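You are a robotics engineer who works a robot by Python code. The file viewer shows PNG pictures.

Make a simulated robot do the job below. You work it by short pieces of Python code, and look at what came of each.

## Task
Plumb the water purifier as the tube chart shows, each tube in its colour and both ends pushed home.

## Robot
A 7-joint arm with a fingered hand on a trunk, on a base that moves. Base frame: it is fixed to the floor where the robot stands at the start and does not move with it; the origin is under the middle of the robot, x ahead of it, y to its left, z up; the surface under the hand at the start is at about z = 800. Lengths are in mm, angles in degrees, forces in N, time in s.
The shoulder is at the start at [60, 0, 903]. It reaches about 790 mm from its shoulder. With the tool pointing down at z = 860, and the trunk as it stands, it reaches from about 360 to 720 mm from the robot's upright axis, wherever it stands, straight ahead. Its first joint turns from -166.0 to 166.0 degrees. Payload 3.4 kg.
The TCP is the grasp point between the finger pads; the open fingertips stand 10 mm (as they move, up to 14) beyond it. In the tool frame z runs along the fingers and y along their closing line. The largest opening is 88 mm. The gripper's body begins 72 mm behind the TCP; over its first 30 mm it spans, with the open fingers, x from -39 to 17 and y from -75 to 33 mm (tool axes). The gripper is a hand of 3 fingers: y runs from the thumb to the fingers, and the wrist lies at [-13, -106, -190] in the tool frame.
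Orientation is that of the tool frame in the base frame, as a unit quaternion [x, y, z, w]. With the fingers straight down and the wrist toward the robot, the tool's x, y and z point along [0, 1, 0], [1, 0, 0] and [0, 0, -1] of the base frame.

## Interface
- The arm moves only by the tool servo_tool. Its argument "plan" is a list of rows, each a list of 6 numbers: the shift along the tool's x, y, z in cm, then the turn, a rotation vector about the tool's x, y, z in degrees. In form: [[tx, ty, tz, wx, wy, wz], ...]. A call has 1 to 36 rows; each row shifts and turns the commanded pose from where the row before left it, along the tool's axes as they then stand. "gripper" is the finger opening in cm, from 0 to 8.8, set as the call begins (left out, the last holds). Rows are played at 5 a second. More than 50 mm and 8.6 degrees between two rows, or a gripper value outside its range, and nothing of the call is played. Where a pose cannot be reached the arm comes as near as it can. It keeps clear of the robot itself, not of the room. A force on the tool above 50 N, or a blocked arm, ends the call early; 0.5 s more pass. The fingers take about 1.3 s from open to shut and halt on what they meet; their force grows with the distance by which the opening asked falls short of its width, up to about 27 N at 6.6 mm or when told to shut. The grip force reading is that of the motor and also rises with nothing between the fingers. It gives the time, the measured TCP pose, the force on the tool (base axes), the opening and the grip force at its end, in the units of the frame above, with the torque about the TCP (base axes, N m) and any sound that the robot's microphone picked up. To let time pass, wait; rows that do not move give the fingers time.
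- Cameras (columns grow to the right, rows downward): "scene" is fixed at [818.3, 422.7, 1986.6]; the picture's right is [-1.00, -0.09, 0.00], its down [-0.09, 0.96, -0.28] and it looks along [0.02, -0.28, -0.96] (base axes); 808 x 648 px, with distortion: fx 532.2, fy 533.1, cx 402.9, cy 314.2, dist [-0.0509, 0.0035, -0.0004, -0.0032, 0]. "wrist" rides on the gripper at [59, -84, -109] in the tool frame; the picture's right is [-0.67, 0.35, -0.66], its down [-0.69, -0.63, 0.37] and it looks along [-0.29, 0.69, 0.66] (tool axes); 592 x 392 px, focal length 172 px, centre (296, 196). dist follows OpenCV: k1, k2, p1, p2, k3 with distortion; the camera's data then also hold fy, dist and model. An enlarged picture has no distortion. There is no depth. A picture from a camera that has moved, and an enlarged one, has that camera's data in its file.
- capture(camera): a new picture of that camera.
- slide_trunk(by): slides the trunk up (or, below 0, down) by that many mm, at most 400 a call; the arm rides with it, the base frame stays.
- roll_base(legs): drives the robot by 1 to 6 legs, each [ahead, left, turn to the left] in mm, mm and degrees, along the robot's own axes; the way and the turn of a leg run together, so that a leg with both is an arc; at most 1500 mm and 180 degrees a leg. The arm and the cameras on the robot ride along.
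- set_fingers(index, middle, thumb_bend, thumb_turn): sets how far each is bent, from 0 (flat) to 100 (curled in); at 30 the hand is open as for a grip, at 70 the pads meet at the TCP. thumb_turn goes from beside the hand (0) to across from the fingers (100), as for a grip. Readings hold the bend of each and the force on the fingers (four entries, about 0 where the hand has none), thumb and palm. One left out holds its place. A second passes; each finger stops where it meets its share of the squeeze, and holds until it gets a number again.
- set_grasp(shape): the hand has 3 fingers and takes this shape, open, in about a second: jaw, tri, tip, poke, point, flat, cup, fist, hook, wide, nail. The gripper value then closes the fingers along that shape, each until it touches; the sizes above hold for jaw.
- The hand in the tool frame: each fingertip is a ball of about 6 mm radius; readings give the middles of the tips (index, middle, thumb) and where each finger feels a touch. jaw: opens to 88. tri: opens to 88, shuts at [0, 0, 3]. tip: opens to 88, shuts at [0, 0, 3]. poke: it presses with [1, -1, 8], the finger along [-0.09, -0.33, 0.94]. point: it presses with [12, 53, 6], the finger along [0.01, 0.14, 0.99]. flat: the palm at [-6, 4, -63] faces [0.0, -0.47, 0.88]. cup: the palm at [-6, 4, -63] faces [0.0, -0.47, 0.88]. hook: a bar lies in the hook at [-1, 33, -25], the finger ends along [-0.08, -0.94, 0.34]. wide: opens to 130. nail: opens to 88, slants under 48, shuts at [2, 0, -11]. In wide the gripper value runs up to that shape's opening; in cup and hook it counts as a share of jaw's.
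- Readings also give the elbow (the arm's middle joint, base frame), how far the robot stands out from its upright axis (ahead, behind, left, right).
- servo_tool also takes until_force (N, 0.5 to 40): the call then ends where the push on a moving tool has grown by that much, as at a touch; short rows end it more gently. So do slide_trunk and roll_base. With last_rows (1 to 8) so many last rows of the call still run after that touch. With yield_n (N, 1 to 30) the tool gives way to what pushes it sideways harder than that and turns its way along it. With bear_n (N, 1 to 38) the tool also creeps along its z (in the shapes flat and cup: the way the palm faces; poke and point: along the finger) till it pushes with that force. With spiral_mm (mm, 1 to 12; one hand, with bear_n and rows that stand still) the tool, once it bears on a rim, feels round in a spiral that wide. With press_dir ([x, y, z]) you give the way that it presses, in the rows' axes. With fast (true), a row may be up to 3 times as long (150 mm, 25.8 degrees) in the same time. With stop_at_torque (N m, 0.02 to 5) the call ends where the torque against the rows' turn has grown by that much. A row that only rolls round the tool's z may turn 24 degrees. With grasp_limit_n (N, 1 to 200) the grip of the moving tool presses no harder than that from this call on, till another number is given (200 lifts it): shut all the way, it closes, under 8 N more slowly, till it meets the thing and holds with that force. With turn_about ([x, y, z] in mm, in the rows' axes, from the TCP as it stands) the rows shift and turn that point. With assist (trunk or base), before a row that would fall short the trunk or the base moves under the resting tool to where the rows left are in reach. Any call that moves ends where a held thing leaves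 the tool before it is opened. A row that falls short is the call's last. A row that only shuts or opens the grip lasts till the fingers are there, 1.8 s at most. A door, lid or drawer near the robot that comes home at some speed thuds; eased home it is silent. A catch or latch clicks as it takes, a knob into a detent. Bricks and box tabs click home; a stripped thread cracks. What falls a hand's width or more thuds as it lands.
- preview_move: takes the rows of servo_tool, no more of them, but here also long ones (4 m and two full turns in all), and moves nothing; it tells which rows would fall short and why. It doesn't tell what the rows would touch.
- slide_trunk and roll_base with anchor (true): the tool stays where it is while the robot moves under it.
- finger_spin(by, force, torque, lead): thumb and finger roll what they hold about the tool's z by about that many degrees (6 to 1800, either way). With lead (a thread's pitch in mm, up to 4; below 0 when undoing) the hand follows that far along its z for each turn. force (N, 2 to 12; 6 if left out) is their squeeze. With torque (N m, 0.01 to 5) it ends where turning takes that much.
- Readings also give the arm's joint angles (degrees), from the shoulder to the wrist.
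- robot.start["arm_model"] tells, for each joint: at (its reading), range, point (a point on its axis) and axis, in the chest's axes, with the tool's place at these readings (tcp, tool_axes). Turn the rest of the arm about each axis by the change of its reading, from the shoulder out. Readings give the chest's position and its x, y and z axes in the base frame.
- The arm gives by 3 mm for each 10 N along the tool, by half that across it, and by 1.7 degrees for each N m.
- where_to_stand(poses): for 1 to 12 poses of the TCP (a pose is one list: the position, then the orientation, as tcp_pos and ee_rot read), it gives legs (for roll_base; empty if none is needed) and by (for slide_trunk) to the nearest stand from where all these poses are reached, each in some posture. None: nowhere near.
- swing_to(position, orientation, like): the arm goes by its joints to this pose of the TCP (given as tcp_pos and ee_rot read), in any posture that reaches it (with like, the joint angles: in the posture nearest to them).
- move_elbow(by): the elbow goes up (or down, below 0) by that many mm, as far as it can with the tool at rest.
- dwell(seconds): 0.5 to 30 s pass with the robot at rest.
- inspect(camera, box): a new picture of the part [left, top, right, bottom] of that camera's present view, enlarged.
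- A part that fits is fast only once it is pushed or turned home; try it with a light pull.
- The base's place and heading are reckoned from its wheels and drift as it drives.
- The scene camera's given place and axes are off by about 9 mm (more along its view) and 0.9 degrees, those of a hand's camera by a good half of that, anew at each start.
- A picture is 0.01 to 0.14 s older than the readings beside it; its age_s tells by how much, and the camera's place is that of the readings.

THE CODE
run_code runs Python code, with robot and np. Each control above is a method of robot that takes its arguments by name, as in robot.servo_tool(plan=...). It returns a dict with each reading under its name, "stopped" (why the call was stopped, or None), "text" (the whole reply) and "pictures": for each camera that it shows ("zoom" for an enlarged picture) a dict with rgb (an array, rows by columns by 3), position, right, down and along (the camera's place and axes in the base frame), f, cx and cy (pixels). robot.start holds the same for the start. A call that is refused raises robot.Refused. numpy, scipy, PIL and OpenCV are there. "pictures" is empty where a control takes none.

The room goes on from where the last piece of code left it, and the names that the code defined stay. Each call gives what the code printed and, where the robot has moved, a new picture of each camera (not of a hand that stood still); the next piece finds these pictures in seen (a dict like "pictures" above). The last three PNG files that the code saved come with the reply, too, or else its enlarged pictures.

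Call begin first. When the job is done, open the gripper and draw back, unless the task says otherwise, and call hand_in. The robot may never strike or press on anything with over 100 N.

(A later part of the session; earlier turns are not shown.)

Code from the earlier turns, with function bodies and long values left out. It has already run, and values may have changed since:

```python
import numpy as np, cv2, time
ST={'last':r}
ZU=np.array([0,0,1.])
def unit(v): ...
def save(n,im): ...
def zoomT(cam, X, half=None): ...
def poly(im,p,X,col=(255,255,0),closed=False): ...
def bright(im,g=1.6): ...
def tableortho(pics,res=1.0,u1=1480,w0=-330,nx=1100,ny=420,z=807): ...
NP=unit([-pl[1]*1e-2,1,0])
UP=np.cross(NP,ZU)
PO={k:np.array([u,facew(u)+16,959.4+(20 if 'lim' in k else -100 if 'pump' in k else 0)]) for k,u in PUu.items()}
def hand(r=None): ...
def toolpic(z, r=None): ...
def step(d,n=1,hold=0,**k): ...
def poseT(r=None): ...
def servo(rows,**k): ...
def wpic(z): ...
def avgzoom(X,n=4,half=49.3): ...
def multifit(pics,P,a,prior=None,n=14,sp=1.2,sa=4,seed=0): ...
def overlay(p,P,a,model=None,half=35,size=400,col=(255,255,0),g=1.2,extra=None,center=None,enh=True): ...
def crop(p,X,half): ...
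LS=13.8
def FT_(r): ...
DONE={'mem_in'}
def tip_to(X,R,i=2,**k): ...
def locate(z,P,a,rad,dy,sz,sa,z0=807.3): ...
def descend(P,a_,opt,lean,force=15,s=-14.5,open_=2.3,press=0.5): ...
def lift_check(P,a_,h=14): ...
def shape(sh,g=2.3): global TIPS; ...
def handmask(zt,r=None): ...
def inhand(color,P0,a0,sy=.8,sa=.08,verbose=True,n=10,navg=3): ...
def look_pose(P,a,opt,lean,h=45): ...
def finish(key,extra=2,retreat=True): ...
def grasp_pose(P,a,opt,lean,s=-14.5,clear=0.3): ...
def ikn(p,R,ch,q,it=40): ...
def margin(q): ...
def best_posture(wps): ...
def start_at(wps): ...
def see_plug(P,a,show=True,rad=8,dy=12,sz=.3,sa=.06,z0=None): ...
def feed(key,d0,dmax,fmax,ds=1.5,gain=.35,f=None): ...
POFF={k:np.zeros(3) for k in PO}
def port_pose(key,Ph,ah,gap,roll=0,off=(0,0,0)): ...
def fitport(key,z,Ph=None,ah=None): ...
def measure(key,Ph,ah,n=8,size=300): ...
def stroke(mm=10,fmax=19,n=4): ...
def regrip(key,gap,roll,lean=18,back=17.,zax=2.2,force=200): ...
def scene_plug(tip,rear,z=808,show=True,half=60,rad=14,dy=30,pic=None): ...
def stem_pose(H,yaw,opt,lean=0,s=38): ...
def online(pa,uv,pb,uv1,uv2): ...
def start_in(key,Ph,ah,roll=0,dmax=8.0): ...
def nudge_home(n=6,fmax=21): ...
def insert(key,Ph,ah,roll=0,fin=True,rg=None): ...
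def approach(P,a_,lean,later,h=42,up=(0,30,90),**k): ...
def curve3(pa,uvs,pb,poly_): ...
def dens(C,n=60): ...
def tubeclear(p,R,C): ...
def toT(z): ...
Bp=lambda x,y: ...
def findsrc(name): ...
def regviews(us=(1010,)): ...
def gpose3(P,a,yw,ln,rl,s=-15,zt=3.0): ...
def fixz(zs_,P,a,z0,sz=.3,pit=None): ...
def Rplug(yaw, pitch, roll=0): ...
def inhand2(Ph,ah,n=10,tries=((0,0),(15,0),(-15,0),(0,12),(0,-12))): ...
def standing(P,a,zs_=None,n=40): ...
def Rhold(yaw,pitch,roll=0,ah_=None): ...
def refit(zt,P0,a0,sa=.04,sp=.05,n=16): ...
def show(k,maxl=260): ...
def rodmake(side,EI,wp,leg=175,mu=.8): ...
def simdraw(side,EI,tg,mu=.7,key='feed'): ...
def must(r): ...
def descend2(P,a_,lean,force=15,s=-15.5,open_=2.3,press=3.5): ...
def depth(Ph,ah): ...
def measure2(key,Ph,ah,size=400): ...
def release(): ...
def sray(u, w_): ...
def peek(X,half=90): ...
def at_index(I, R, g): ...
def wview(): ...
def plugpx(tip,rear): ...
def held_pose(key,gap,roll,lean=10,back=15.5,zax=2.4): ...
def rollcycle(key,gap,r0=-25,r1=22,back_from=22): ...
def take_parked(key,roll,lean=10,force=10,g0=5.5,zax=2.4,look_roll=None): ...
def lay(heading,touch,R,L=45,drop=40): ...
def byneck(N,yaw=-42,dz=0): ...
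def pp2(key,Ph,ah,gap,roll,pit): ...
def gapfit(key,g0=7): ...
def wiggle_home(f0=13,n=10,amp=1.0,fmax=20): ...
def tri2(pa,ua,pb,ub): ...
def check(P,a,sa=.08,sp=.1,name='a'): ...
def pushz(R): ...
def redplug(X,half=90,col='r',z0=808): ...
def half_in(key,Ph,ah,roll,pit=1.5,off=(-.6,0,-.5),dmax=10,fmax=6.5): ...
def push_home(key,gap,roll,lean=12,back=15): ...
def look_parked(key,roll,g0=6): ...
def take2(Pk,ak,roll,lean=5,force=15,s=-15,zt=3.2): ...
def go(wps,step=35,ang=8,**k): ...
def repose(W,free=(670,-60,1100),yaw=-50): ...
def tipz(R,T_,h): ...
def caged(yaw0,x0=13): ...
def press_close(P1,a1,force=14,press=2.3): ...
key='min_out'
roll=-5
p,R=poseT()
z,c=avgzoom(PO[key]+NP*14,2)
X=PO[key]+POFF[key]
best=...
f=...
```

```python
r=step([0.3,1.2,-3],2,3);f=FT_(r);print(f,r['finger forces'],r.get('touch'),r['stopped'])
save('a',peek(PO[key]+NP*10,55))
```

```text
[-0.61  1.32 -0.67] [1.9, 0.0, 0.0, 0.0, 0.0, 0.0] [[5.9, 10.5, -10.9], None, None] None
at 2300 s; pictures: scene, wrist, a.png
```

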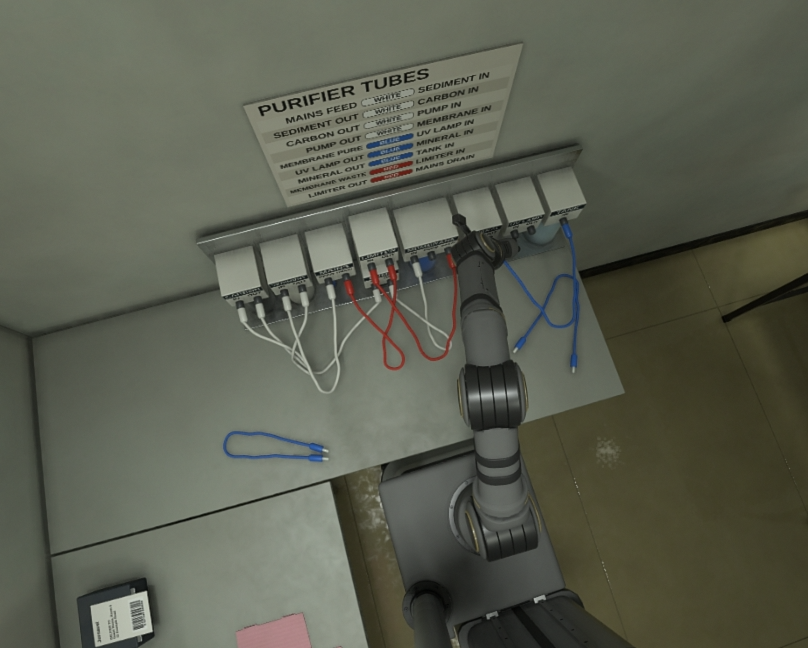

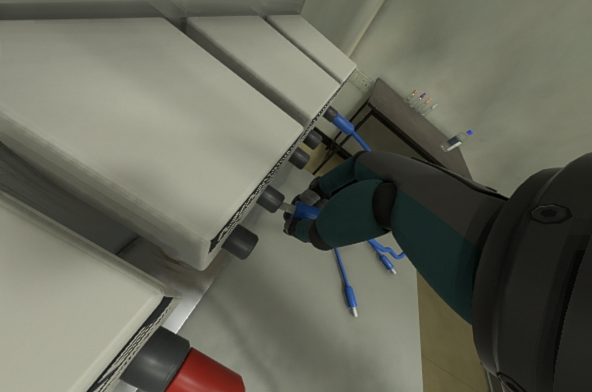

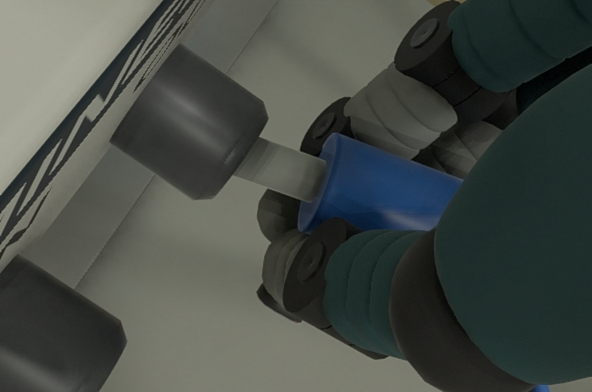

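```python
import inspect as _I
print(key,roll,DONE)
p,R=poseT();print(p,R,UP,NP,LS,POFF[key],PO[key])
r=robot.dwell(seconds=0.5);ST['last']=r;hand()
save('a',peek(PO[key]+NP*12,55))
save('b',peek(PO[key]+NP*30,130))
```

```text
min_out -5 {'pump_out', 'carbon_in', 'sed_in', 'tank', 'mem_in', 'drain', 'lim_in', 'waste', 'lim_out', 'feed', 'carbon_out', 'sed_out', 'pump_in'}
[ 609.78 -279.47  948.41] [[-0.04 -1.    0.08]
 [-0.97  0.02 -0.24]
 [ 0.24 -0.08 -0.97]] [ 1.   -0.02  0.  ] [0.02 1.   0.  ] 13.8 [-0.02 -1.48  0.16] [ 610.2 -299.   959.4]
w 1.4 ff 6.2 [1.9, 0.0, 0.0, 0.0, 0.0, 0.0] tips [[4.8, 5.8, 2.5], [-9.6, 4.0, 3.7], [-0.6, -2.9, 1.1]] touch [[6.2, 11.2, -10.8], None, None] F [-1.88  0.96 -0.6 ] stop None []
at 2301 s; pictures: scene, wrist, a.png, b.png
```

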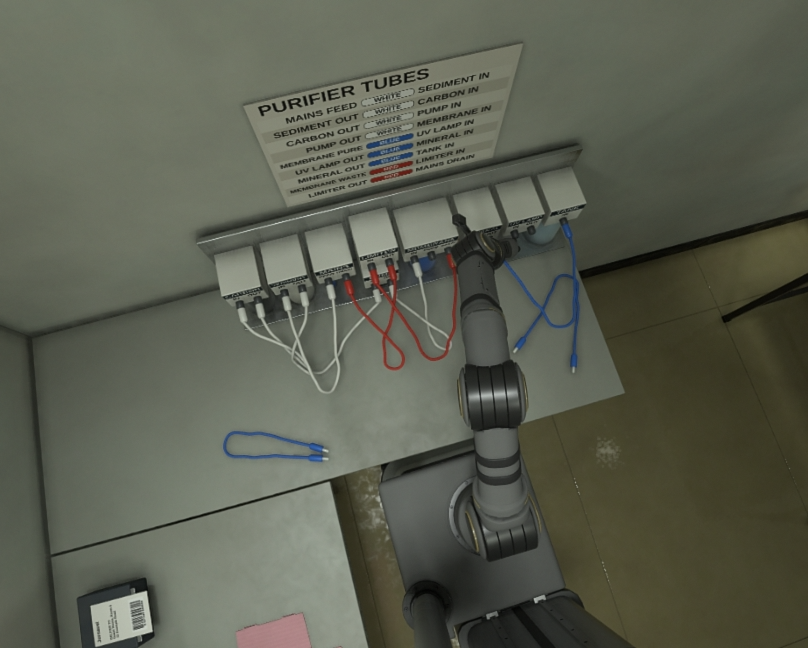

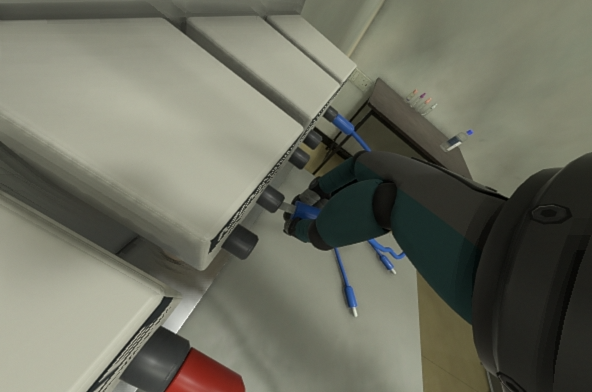

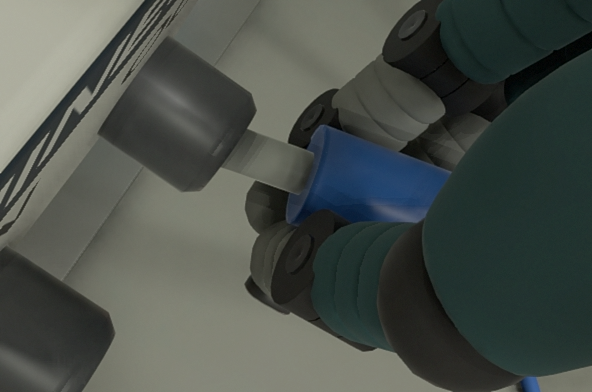

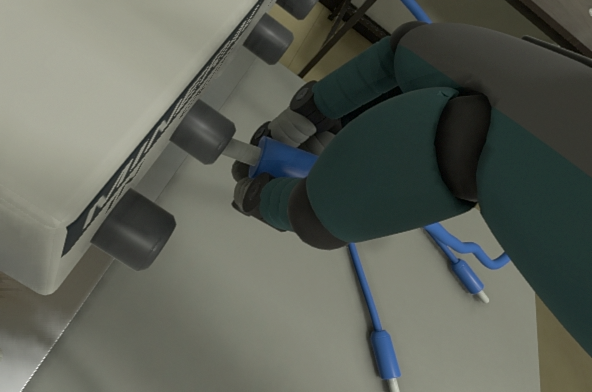

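```python
def tiltfit(key,g0=11.5,a0=None):
    p,R=poseT();z,c=avgzoom(PO[key]+NP*12,3,half=35);zt=handmask(toolpic(dict(z)));z['mask']=zt['mask']
    X=PO[key]+POFF[key]
    def pr(P_,a_):
        t=-((P_-X)@NP)/(a_@NP);m=P_+a_*t-X
        return np.r_[m[2]/.6,m@UP/.6]
    res=[]
    for pit in (0,-10,-20):
        a=unit(-NP+ZU*np.tan(np.radians(pit)))
        o=multifit([crop(z,X+NP*14,50)],X-a*g0,a,pr,n=6,sp=1.2,sa=4);res.append(o)
        e=o[0]-X;print('u %.1f gap %.1f z %.1f'%(e@UP,e@NP,e[2]),'pitch %.1f yaw %.1f'%(np.degrees(np.arcsin(o[1][2])),np.degrees(np.arcsin(o[1]@UP))),round(o[2],2),'in hand',R.T@(o[0]-p),R.T@o[1])
    o=max(res,key=lambda o:o[2])
    return o,overlay(z,o[0],o[1],size=600,half=25,extra=lambda im,q:poly(im,q,[X-NP*10,X+NP*40],(0,255,0)))[0]
o,im=tiltfit(key);save('a',im)
```

```text
u -2.0 gap 13.6 z 2.9 pitch -13.6 yaw 6.6 0.53 in hand [ 10.54   0.07 -11.89] [ 0.88 -0.1   0.47]
u -2.0 gap 13.5 z 3.2 pitch -14.6 yaw 7.5 0.58 in hand [ 10.72  -0.01 -12.2 ] [ 0.87 -0.12  0.49]
u -0.3 gap 12.6 z 5.2 pitch -26.1 yaw -1.7 0.6 in hand [ 12.09  -1.9  -13.77] [0.77 0.06 0.64]
at 2301 s; pictures: a.png
```

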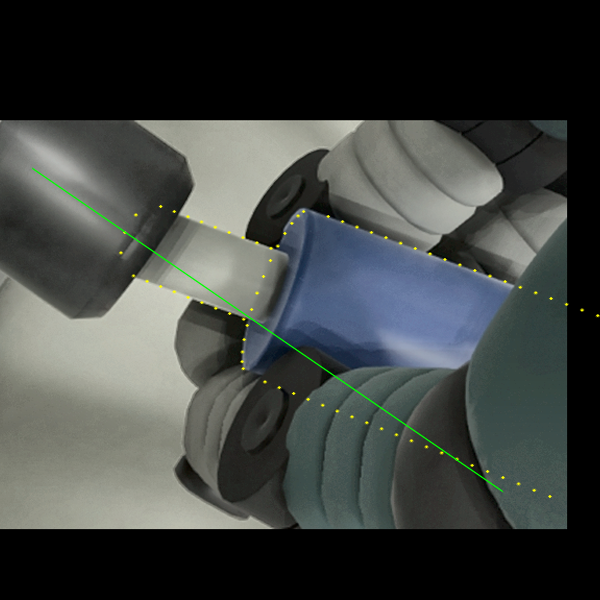

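```python
z=zoomT('scene',PO[key]+NP*50,45);save('a',bright(z['rgb'],1.5))
print(z['position'])
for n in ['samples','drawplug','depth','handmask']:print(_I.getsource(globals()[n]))
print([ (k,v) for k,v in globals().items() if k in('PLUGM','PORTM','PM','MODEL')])
```

```text
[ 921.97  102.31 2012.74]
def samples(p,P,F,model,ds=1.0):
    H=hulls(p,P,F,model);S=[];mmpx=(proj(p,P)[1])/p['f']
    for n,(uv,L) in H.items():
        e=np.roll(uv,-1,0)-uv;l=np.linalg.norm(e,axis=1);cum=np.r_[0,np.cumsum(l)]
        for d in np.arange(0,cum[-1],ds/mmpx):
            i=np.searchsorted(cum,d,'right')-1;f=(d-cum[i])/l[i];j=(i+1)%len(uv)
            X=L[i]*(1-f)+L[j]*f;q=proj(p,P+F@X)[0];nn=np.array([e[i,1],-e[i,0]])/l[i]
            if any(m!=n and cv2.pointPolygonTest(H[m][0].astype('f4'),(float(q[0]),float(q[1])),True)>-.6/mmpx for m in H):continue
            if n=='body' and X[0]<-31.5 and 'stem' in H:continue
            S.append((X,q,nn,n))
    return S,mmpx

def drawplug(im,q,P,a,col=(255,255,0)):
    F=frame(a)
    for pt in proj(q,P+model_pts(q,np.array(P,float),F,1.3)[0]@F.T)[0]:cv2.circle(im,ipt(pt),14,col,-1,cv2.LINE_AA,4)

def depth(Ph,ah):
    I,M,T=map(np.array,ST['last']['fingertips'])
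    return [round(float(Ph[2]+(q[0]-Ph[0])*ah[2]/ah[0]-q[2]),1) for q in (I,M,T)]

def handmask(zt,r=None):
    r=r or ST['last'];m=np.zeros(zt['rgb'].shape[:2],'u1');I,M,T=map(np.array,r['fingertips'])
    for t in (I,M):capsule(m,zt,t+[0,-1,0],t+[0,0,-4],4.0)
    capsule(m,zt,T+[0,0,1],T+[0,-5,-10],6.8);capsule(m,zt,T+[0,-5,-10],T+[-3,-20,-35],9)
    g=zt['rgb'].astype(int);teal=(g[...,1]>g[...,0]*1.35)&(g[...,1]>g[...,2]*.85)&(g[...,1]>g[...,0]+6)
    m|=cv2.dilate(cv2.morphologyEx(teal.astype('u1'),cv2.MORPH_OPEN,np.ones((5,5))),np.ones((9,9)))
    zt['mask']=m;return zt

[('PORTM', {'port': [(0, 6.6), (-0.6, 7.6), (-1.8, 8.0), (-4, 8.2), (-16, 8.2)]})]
at 2301 s; pictures: a.png
```

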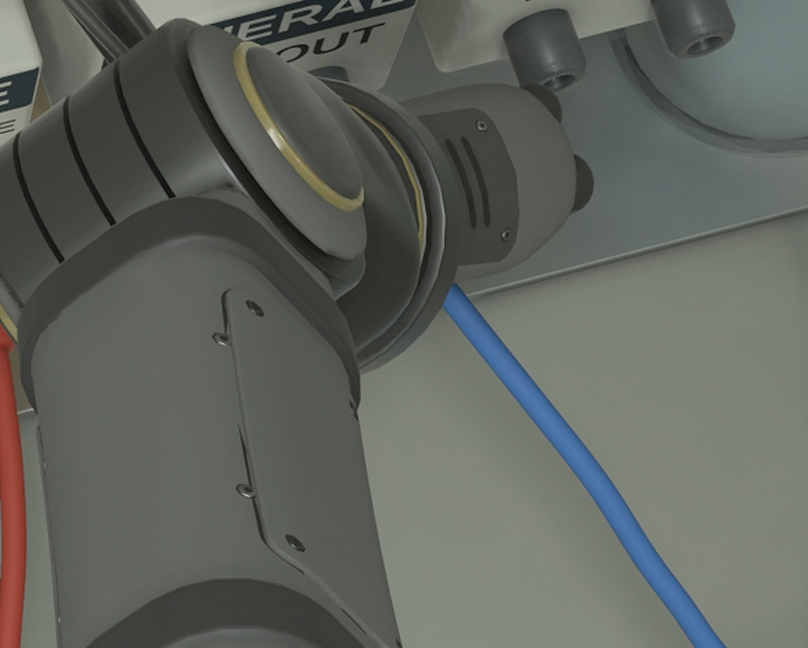

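```python
ims=[]
for i in range(2):
    r=step(UP*1.5-ZU*.6-NP*.3,1,3);print(FT_(r));hand()
    ims.append(peek(PO[key]+NP*12,35))
save('a',np.hstack(ims))
```

```text
[-1.2   0.85 -0.95]
w 1.7 ff 6.6 [3.3, 0.0, 0.0, 0.0, 0.1, 0.1] tips [[4.6, 6.6, 2.8], [-8.9, 3.0, 1.7], [-1.7, -1.0, 0.8]] touch [[4.9, 9.9, -10.3], None, None] F [-0.61  0.35 -1.4 ] stop None []
[-2.2   1.12 -0.92]
w 0.8 ff 13.5 [6.0, 0.0, 0.0, 0.0, 0.2, 0.1] tips [[5.9, 5.0, 3.0], [-10.0, 3.1, 2.6], [0.1, -0.3, 0.0]] touch [[7.0, 10.6, -10.8], None, None] F [-2.27  1.33 -1.  ] stop None []
at 2304 s; pictures: scene, wrist, a.png
```

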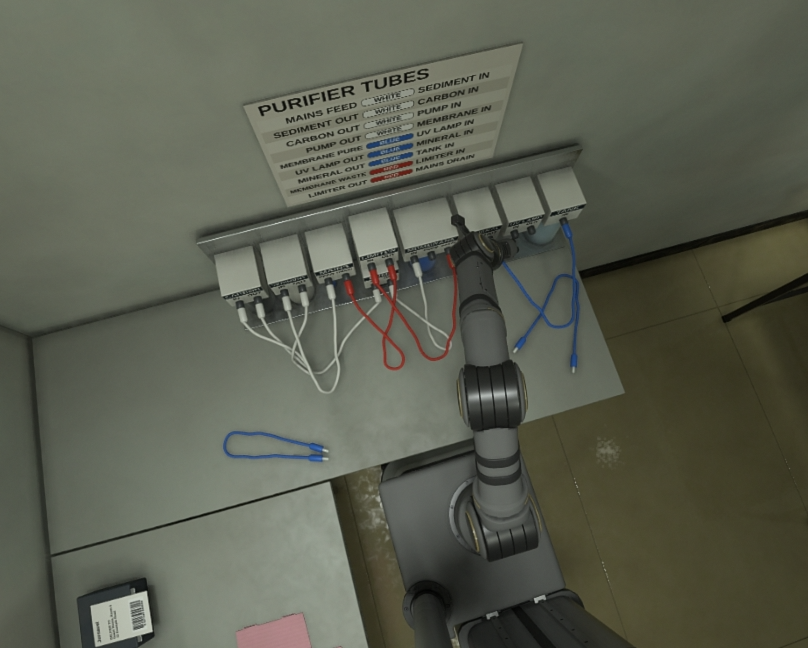

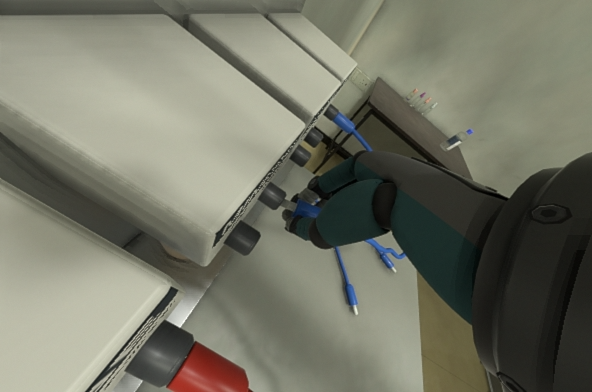

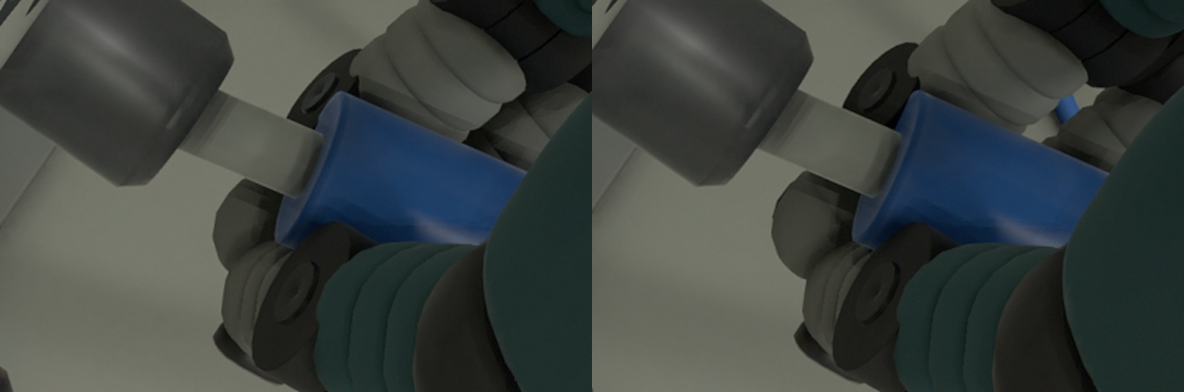

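```python
ims=[]
for i in range(2):
    r=step(UP*1.3-ZU*.3-NP*.3,1,3);f=FT_(r);print(f);hand()
    ims.append(peek(PO[key]+NP*12,35))
    if abs(f[0])>4.5:break
save('a',np.hstack(ims))
```

```text
[-3.86  1.87 -1.01]
w 1.2 ff 13.9 [7.0, 0.0, 0.1, 0.1, 8.5, 0.0] tips [[6.7, 6.5, 2.6], [-10.0, 3.1, 2.6], [0.1, -0.3, 0.0]] touch [[6.7, 10.5, -11.2], None, [1.3, 1.5, -4.0]] F [-3.85  3.03 -1.4 ] stop None []
[-4.53  2.48 -0.91]
w 1.2 ff 13.9 [7.8, 0.0, 0.0, 0.0, 0.1, 0.1] tips [[6.7, 6.5, 2.6], [-10.0, 3.1, 2.6], [0.1, -0.3, 0.0]] touch [[7.9, 10.8, -12.3], None, None] F [-4.5   2.75 -1.6 ] stop None []
at 2306 s; pictures: scene, wrist, a.png
```

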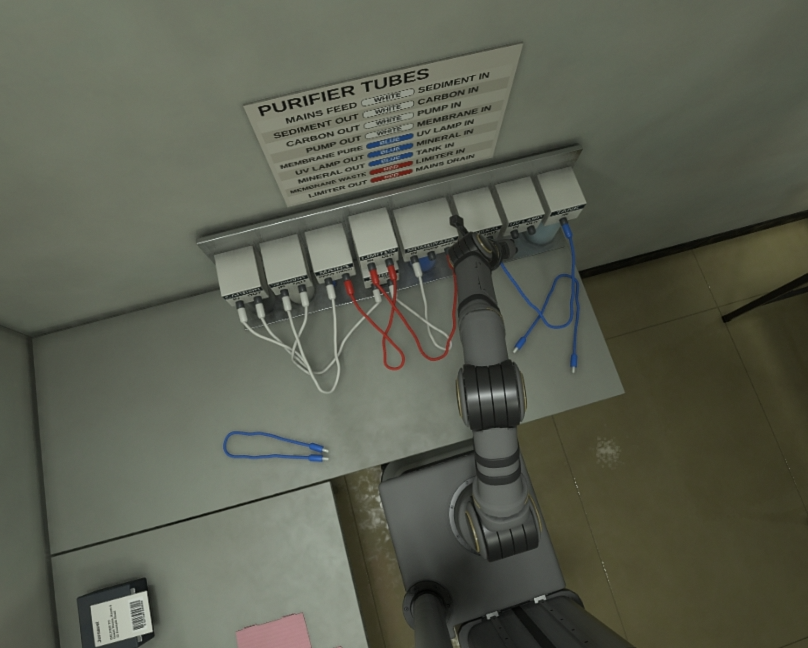

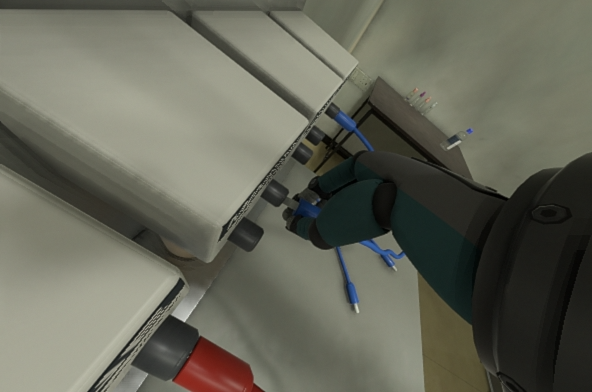

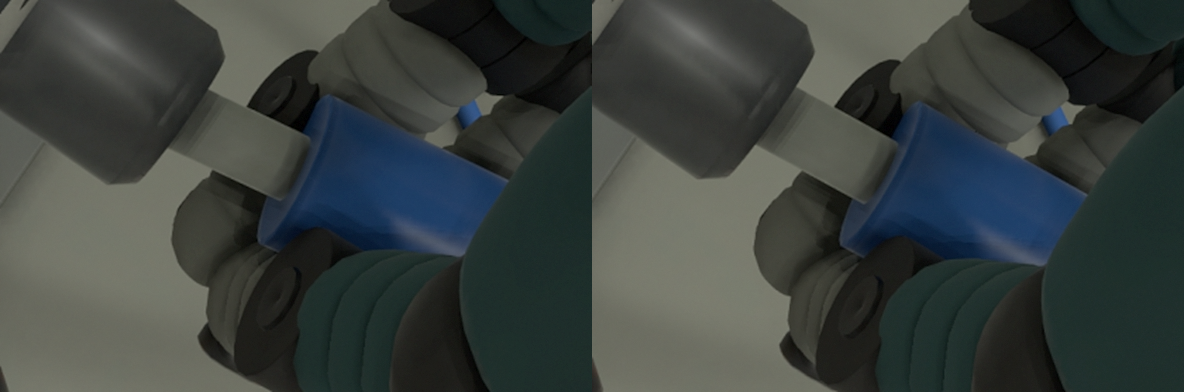

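```python
o,im=tiltfit(key,11);save('a',im)
p,R=poseT();t=np.array(ST['last']['touch'][0]);X=PO[key]+POFF[key];e=p+R@t-X;print('touch rel mouth u,w,z',e@UP,e@NP,e[2])
z=zoomT('scene',PO[key]+NP*50,45);save('b',bright(z['rgb'],1.5))
```

```text
u -0.6 gap 11.4 z 1.3 pitch -3.4 yaw 5.0 0.61 in hand [ 11.16   3.84 -12.43] [ 0.95 -0.09  0.3 ]
u -0.6 gap 11.4 z 1.3 pitch -3.4 yaw 5.0 0.61 in hand [ 11.16   3.84 -12.43] [ 0.95 -0.09  0.3 ]
u 0.8 gap 12.4 z 3.3 pitch -16.2 yaw -5.2 0.61 in hand [ 10.58   2.26 -14.48] [0.86 0.1  0.49]
touch rel mouth u,w,z -7.441961729749758 14.602567537964914 -0.1721799309823382
at 2306 s; pictures: a.png, b.png
```

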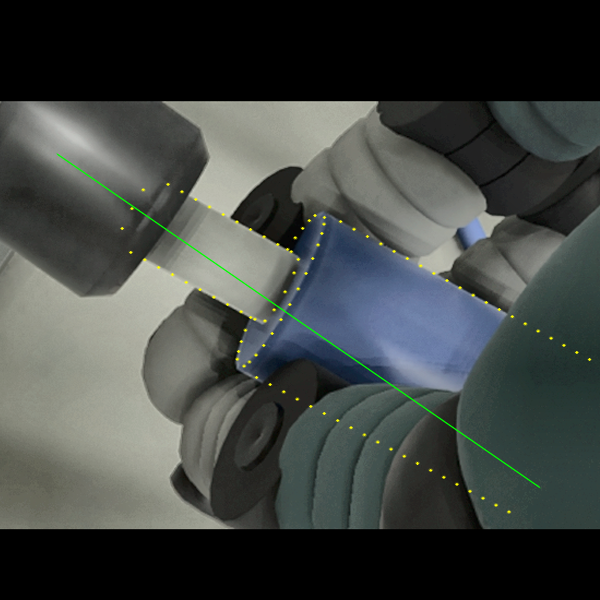

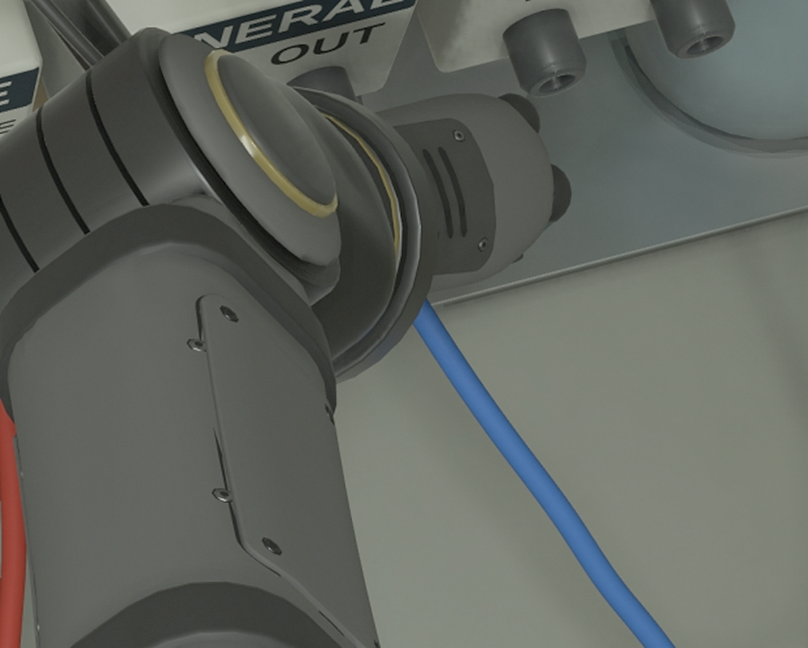

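```python
ims=[]
for i in range(2):
    r=step(UP*.5-ZU*.3-NP*1.0,1,3);f=FT_(r);print(f);hand()
    ims.append(peek(PO[key]+NP*12,35))
    if abs(f[0])>6.5 or f[1]>5:break
save('a',np.hstack(ims))
```

```text
[-4.71  2.72 -1.48]
w 1.1 ff 14.4 [8.0, 0.0, 0.0, 0.0, 0.2, 0.1] tips [[6.7, 6.5, 2.6], [-10.0, 3.1, 2.6], [0.1, -0.3, 0.0]] touch [[7.1, 11.1, -12.7], None, None] F [-4.15  2.83 -1.3 ] stop None []
[-4.94  3.58 -1.62]
w 1.2 ff 14.1 [8.2, 0.0, 0.1, 0.0, 0.2, 0.1] tips [[6.7, 6.5, 2.6], [-10.0, 3.1, 2.6], [0.1, -0.3, 0.0]] touch [[7.5, 11.3, -12.0], None, None] F [-4.39  3.03 -1.2 ] stop None []
at 2308 s; pictures: scene, wrist, a.png
```

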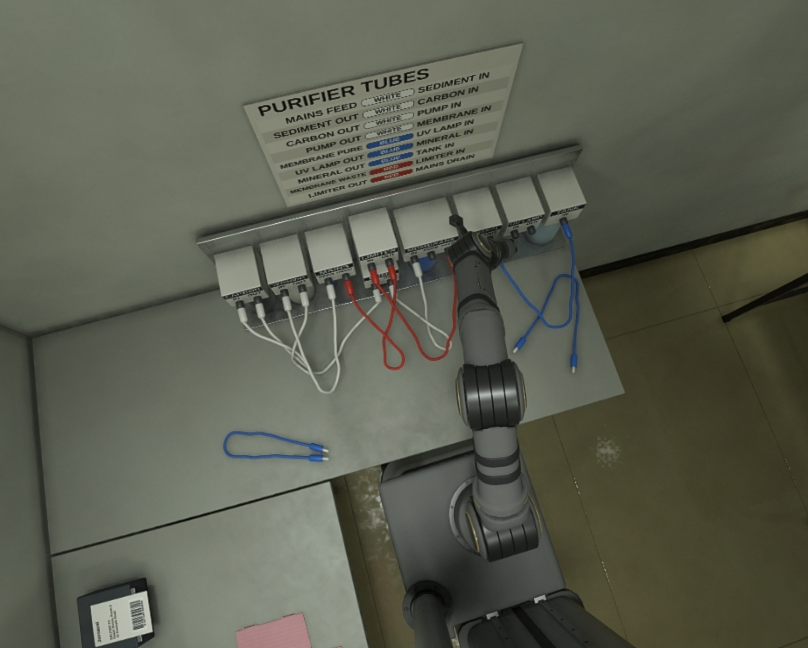

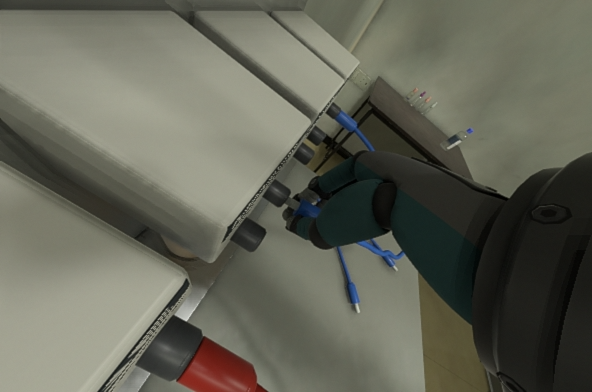

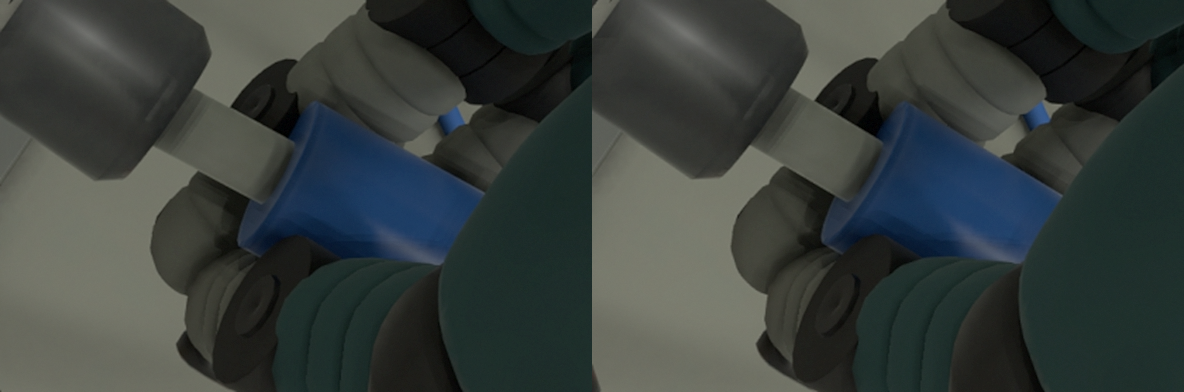

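```python
ims=[]
for i in range(4):
    r=step(UP*.15-ZU*.1-NP*1.0,1,3);f=FT_(r);print(f,r.get('touch'),r['finger forces'])
    ims.append(peek(PO[key]+NP*12,35))
    if abs(f[0])>6.5 or f[1]>5.5:break
save('a',np.hstack([ims[0],ims[-1]]))
```

```text
[-4.78  3.43 -1.17] [[7.5, 10.9, -11.3], None, None] [8.0, 0.0, 0.0, 0.0, 0.4, 0.0]
[-4.78  4.66 -2.  ] [[8.3, 10.9, -11.7], None, None] [8.4, 0.1, 0.0, 0.1, 0.4, 0.1]
[-4.8   5.03 -2.46] [[8.6, 11.6, -11.8], None, [0.8, 1.1, -4.5]] [8.4, 0.1, 0.1, 0.0, 8.9, 0.1]
[-4.69  5.12 -2.31] [[8.4, 10.6, -11.3], None, [0.9, 1.1, -3.7]] [9.0, 0.0, 0.0, 0.1, 9.5, 0.0]
at 2311 s; pictures: scene, wrist, a.png
```

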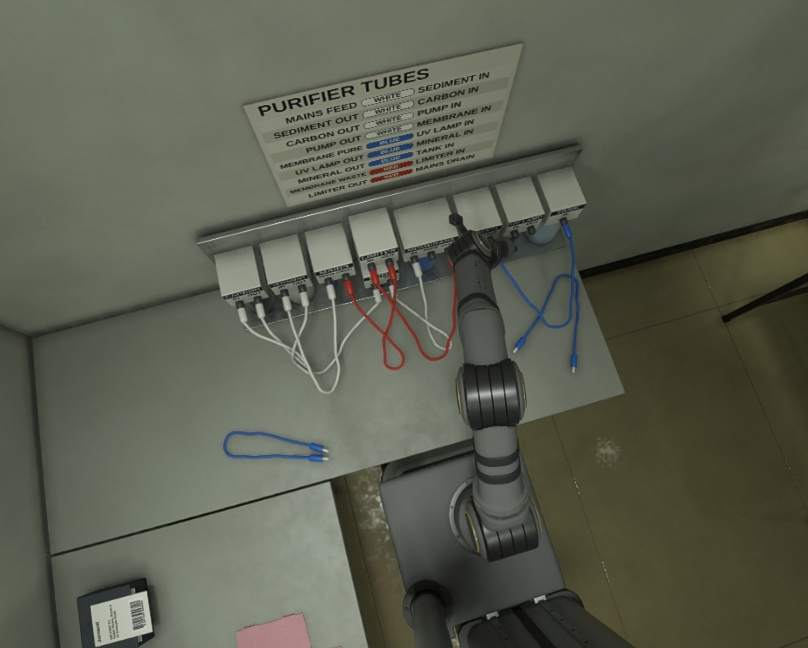

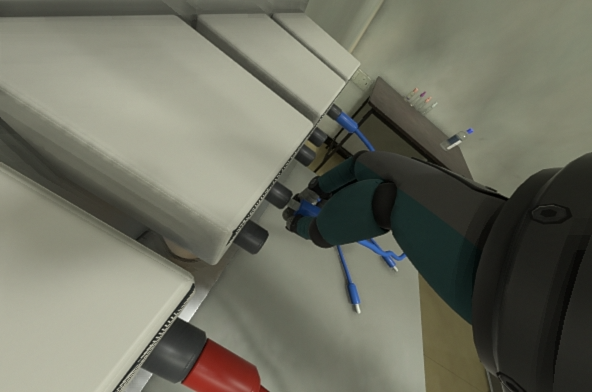

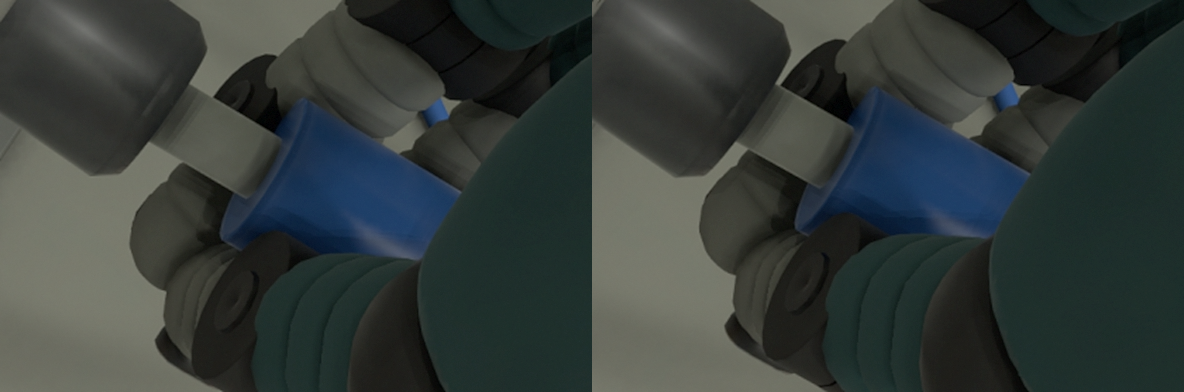

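```python
ims=[]
for i in range(3):
    r=step(-NP*1.0,1,3);f=FT_(r);print(f,r.get('touch'),r['finger forces'])
    ims.append(peek(PO[key]+NP*12,35))
    if abs(f[0])>6.5 or f[1]>6.5:break
save('a',np.hstack([ims[0],ims[-1]]))
g,im,z=gapfit(key,7);save('b',im)
```

```text
[-4.52  3.86 -2.41] [[7.0, 10.7, -12.4], None, [1.8, -1.6, -16.6]] [8.5, 0.1, 0.0, 0.0, 0.6, 0.0]
[-4.58  5.72 -2.69] [[6.9, 12.1, -12.1], None, [1.0, 1.1, -3.8]] [8.9, 0.1, 0.1, 0.0, 11.6, 0.1]
[-3.41  6.92 -2.64] [[7.5, 11.3, -11.8], None, [1.2, 0.9, -4.1]] [7.8, 0.1, 0.1, 0.0, 11.6, 0.0]
u -0.1 gap 5.4 z 1.4 [ 0.03 -1.   -0.05] 0.49 in hand [  9.82   3.96 -13.72] [ 0.96 -0.05  0.29]
at 2314 s; pictures: scene, wrist, a.png, b.png
```

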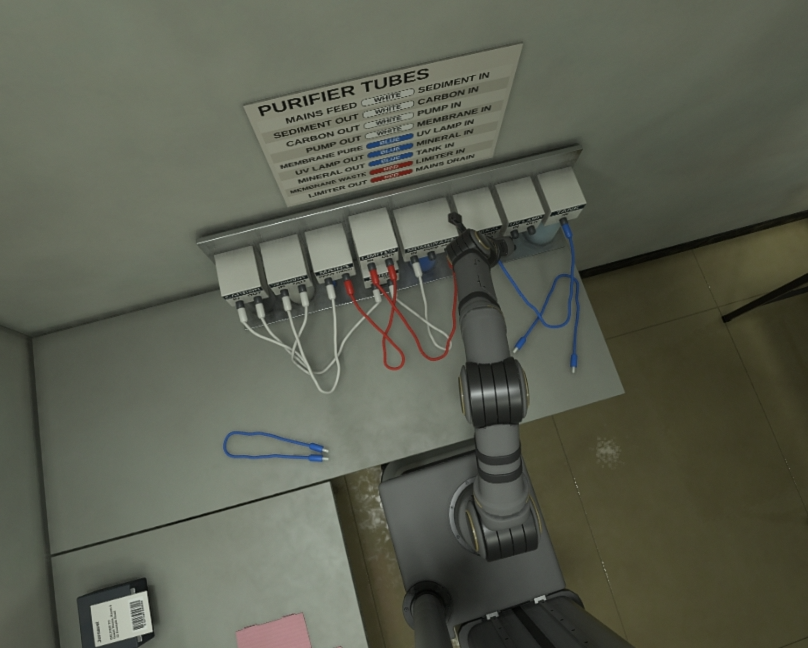

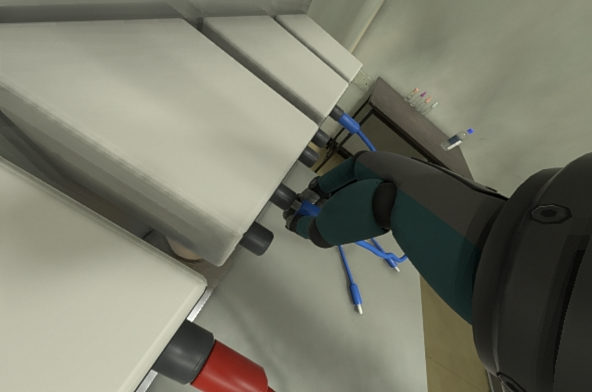

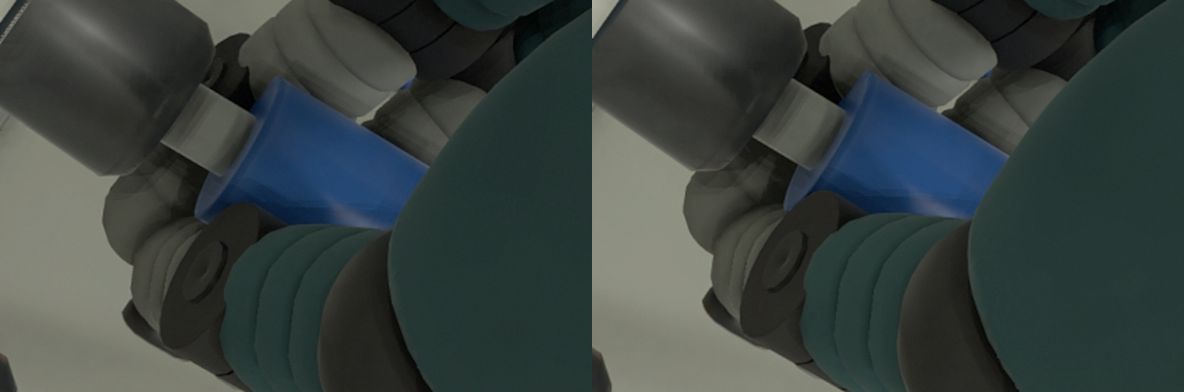

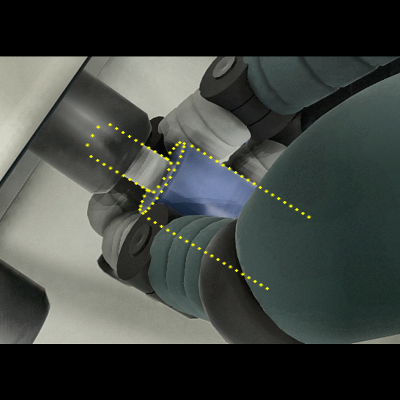

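```python
r=step(-UP*2.5+NP*1.2,2,2);print(FT_(r))
r=servo([[0]*6]*3,gripper=2.6);print(FT_(r));hand()
r=step(-UP*2.5,2,2);print(FT_(r));hand()
g,im,z=gapfit(key,6);save('b',im)
```

```text
[-0.49  4.23 -1.85]
[-0.3   0.55 -0.33]
w 26.8 ff 0.1 [0.1, 0.0, 0.0, 0.0, 0.1, 0.0] tips [[4.7, 19.5, 3.1], [-8.9, 18.2, 3.3], [-0.1, -19.2, 1.7]] touch None F [ 0.21 -0.3   1.  ] stop None []
[ 0.14 -0.08 -0.25]
w 26.8 ff 0.0 [0.0, 0.1, 0.0, 0.0, 0.0, 0.1] tips [[4.7, 19.5, 3.1], [-8.9, 18.2, 3.3], [-0.1, -19.2, 1.7]] touch None F [-0.24  0.2  -0.5 ] stop None []
u -0.9 gap 8.1 z -0.8 [ 0.03 -1.    0.01] 0.61 in hand [  7.7    0.82 -11.55] [ 0.97 -0.05  0.24]
at 2319 s; pictures: scene, wrist, b.png
```

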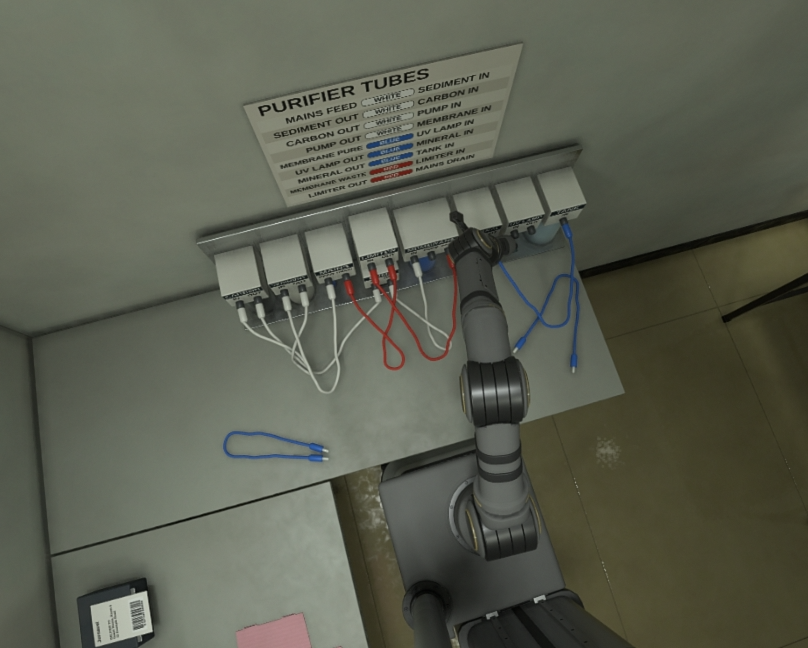

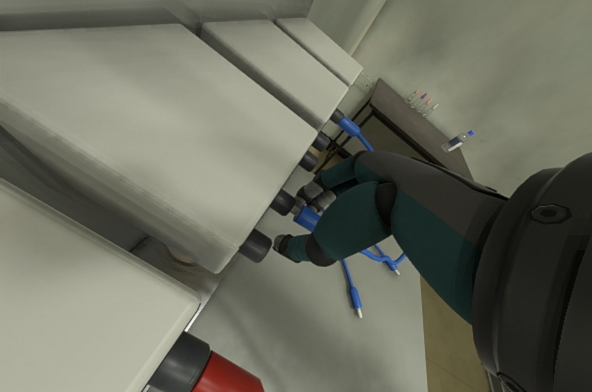

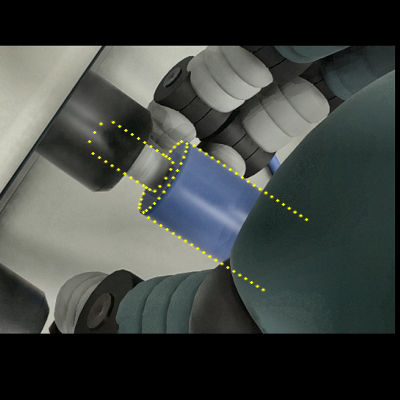

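```python
ok=push_home(key,6.8,roll);print(ok,len(DONE))
```

```text
w 8.4 ff 25.0 [16.4, 8.4, 0.1, 0.1, 23.5, 0.0] tips [[7.9, 10.6, 3.3], [-8.9, 11.2, 2.3], [1.2, -9.7, 1.3]] touch [[8.1, 7.1, 3.4], [-8.3, 8.1, 2.4], [1.4, -7.0, 2.4]] F [-1.34  0.96  0.1 ] stop None []
push [ 0.12  4.48 -0.09] [] []
   0 [-0.18  6.81 -0.15] [] [ 3.  -8.9 -1.6]
   1 [ 0.68  9.13 -1.18] [] [ 3.  -8.9 -1.6]
   2 [ 1.77 11.96  0.17] [] [ 2.  -8.9 -1.3]
   3 [ 1.81 14.19  0.99] [] [ 2.  -8.9 -1.3]
   4 [ 0.39 10.45 -0.1 ] ['heard: snap'] [ 1.6 -8.9 -1.1]
w 8.4 ff 24.6 [17.2, 7.2, 0.1, 0.0, 23.5, 0.1] tips [[1.6, 10.2, 3.3], [-8.9, 11.2, 2.3], [-1.1, -9.8, 2.1]] touch [[1.8, 7.1, 3.2], [-9.0, 6.7, 2.6], [-0.6, -7.2, 2.5]] F [ 0.28 10.21  0.7 ] stop None []
snap True
press/pull [11.0, 14.1, '|', 4.8, 2.8, -1.2, -4.8, '|', 0.8] FAST []
True 14
at 2343 s; pictures: scene, wrist, a.png, b.png
```

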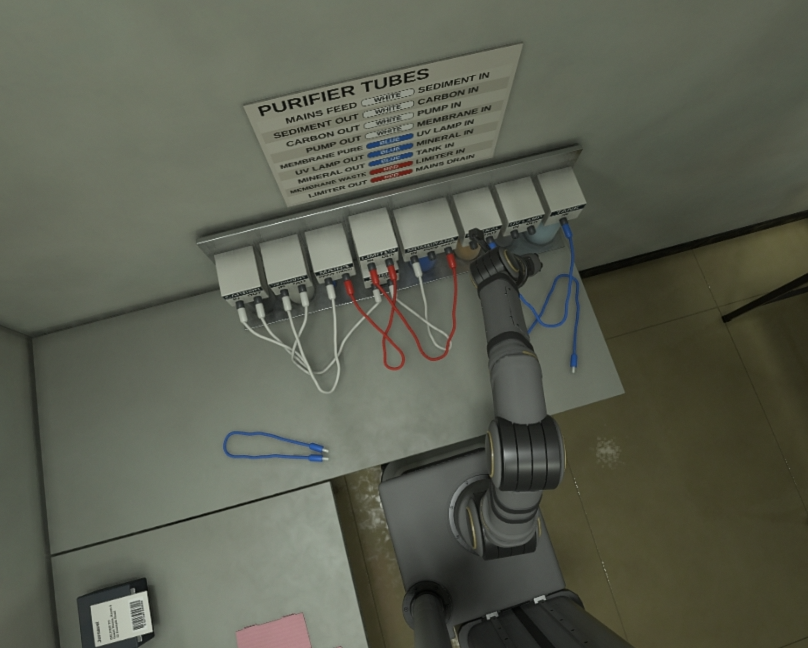

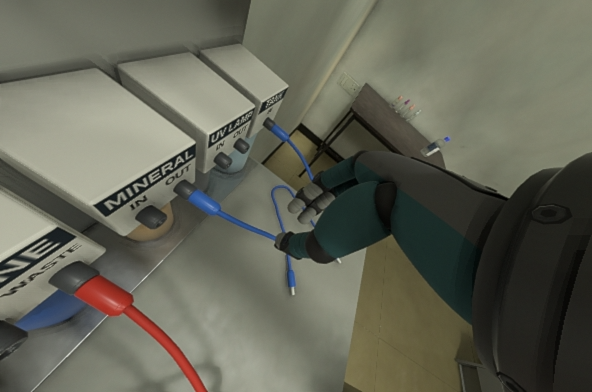

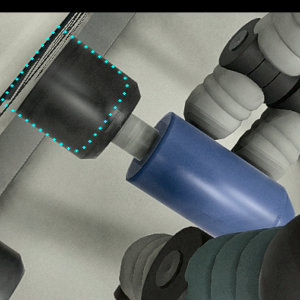

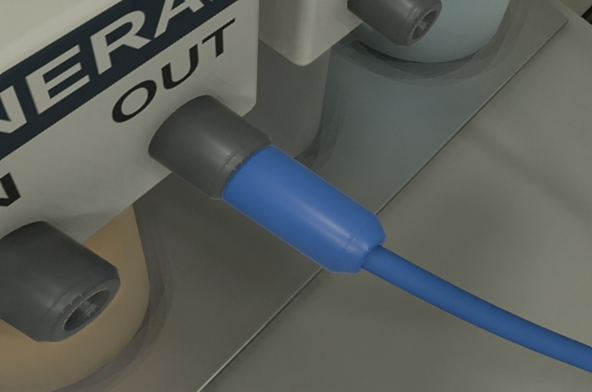

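```python
p,R=poseT();print(p,ST['last']['joint angles'])
c1=wpic(robot.capture(camera='wrist')['pictures']['wrist'])
go([(np.array([680,-130,1060.]),R)])
c2=wpic(robot.capture(camera='wrist')['pictures']['wrist'])
zs=zoomT('scene',np.array([520,-140,830.]),100);save('a',bright(zs['rgb'],1.4))
zw=zoomT('wrist',np.array([520,-140,830.]),100);save('b',bright(zw['rgb'],1.3))
save('c',tableortho([zs],res=.6,u1=800,nx=450,ny=420))
```

```text
[ 610.55 -207.16 1026.19] [7.9, 15.3, -7.1, 104.9, 142.8, -47.1, -77.0]
at 2345 s; pictures: scene, wrist, a.png, b.png, c.png
```

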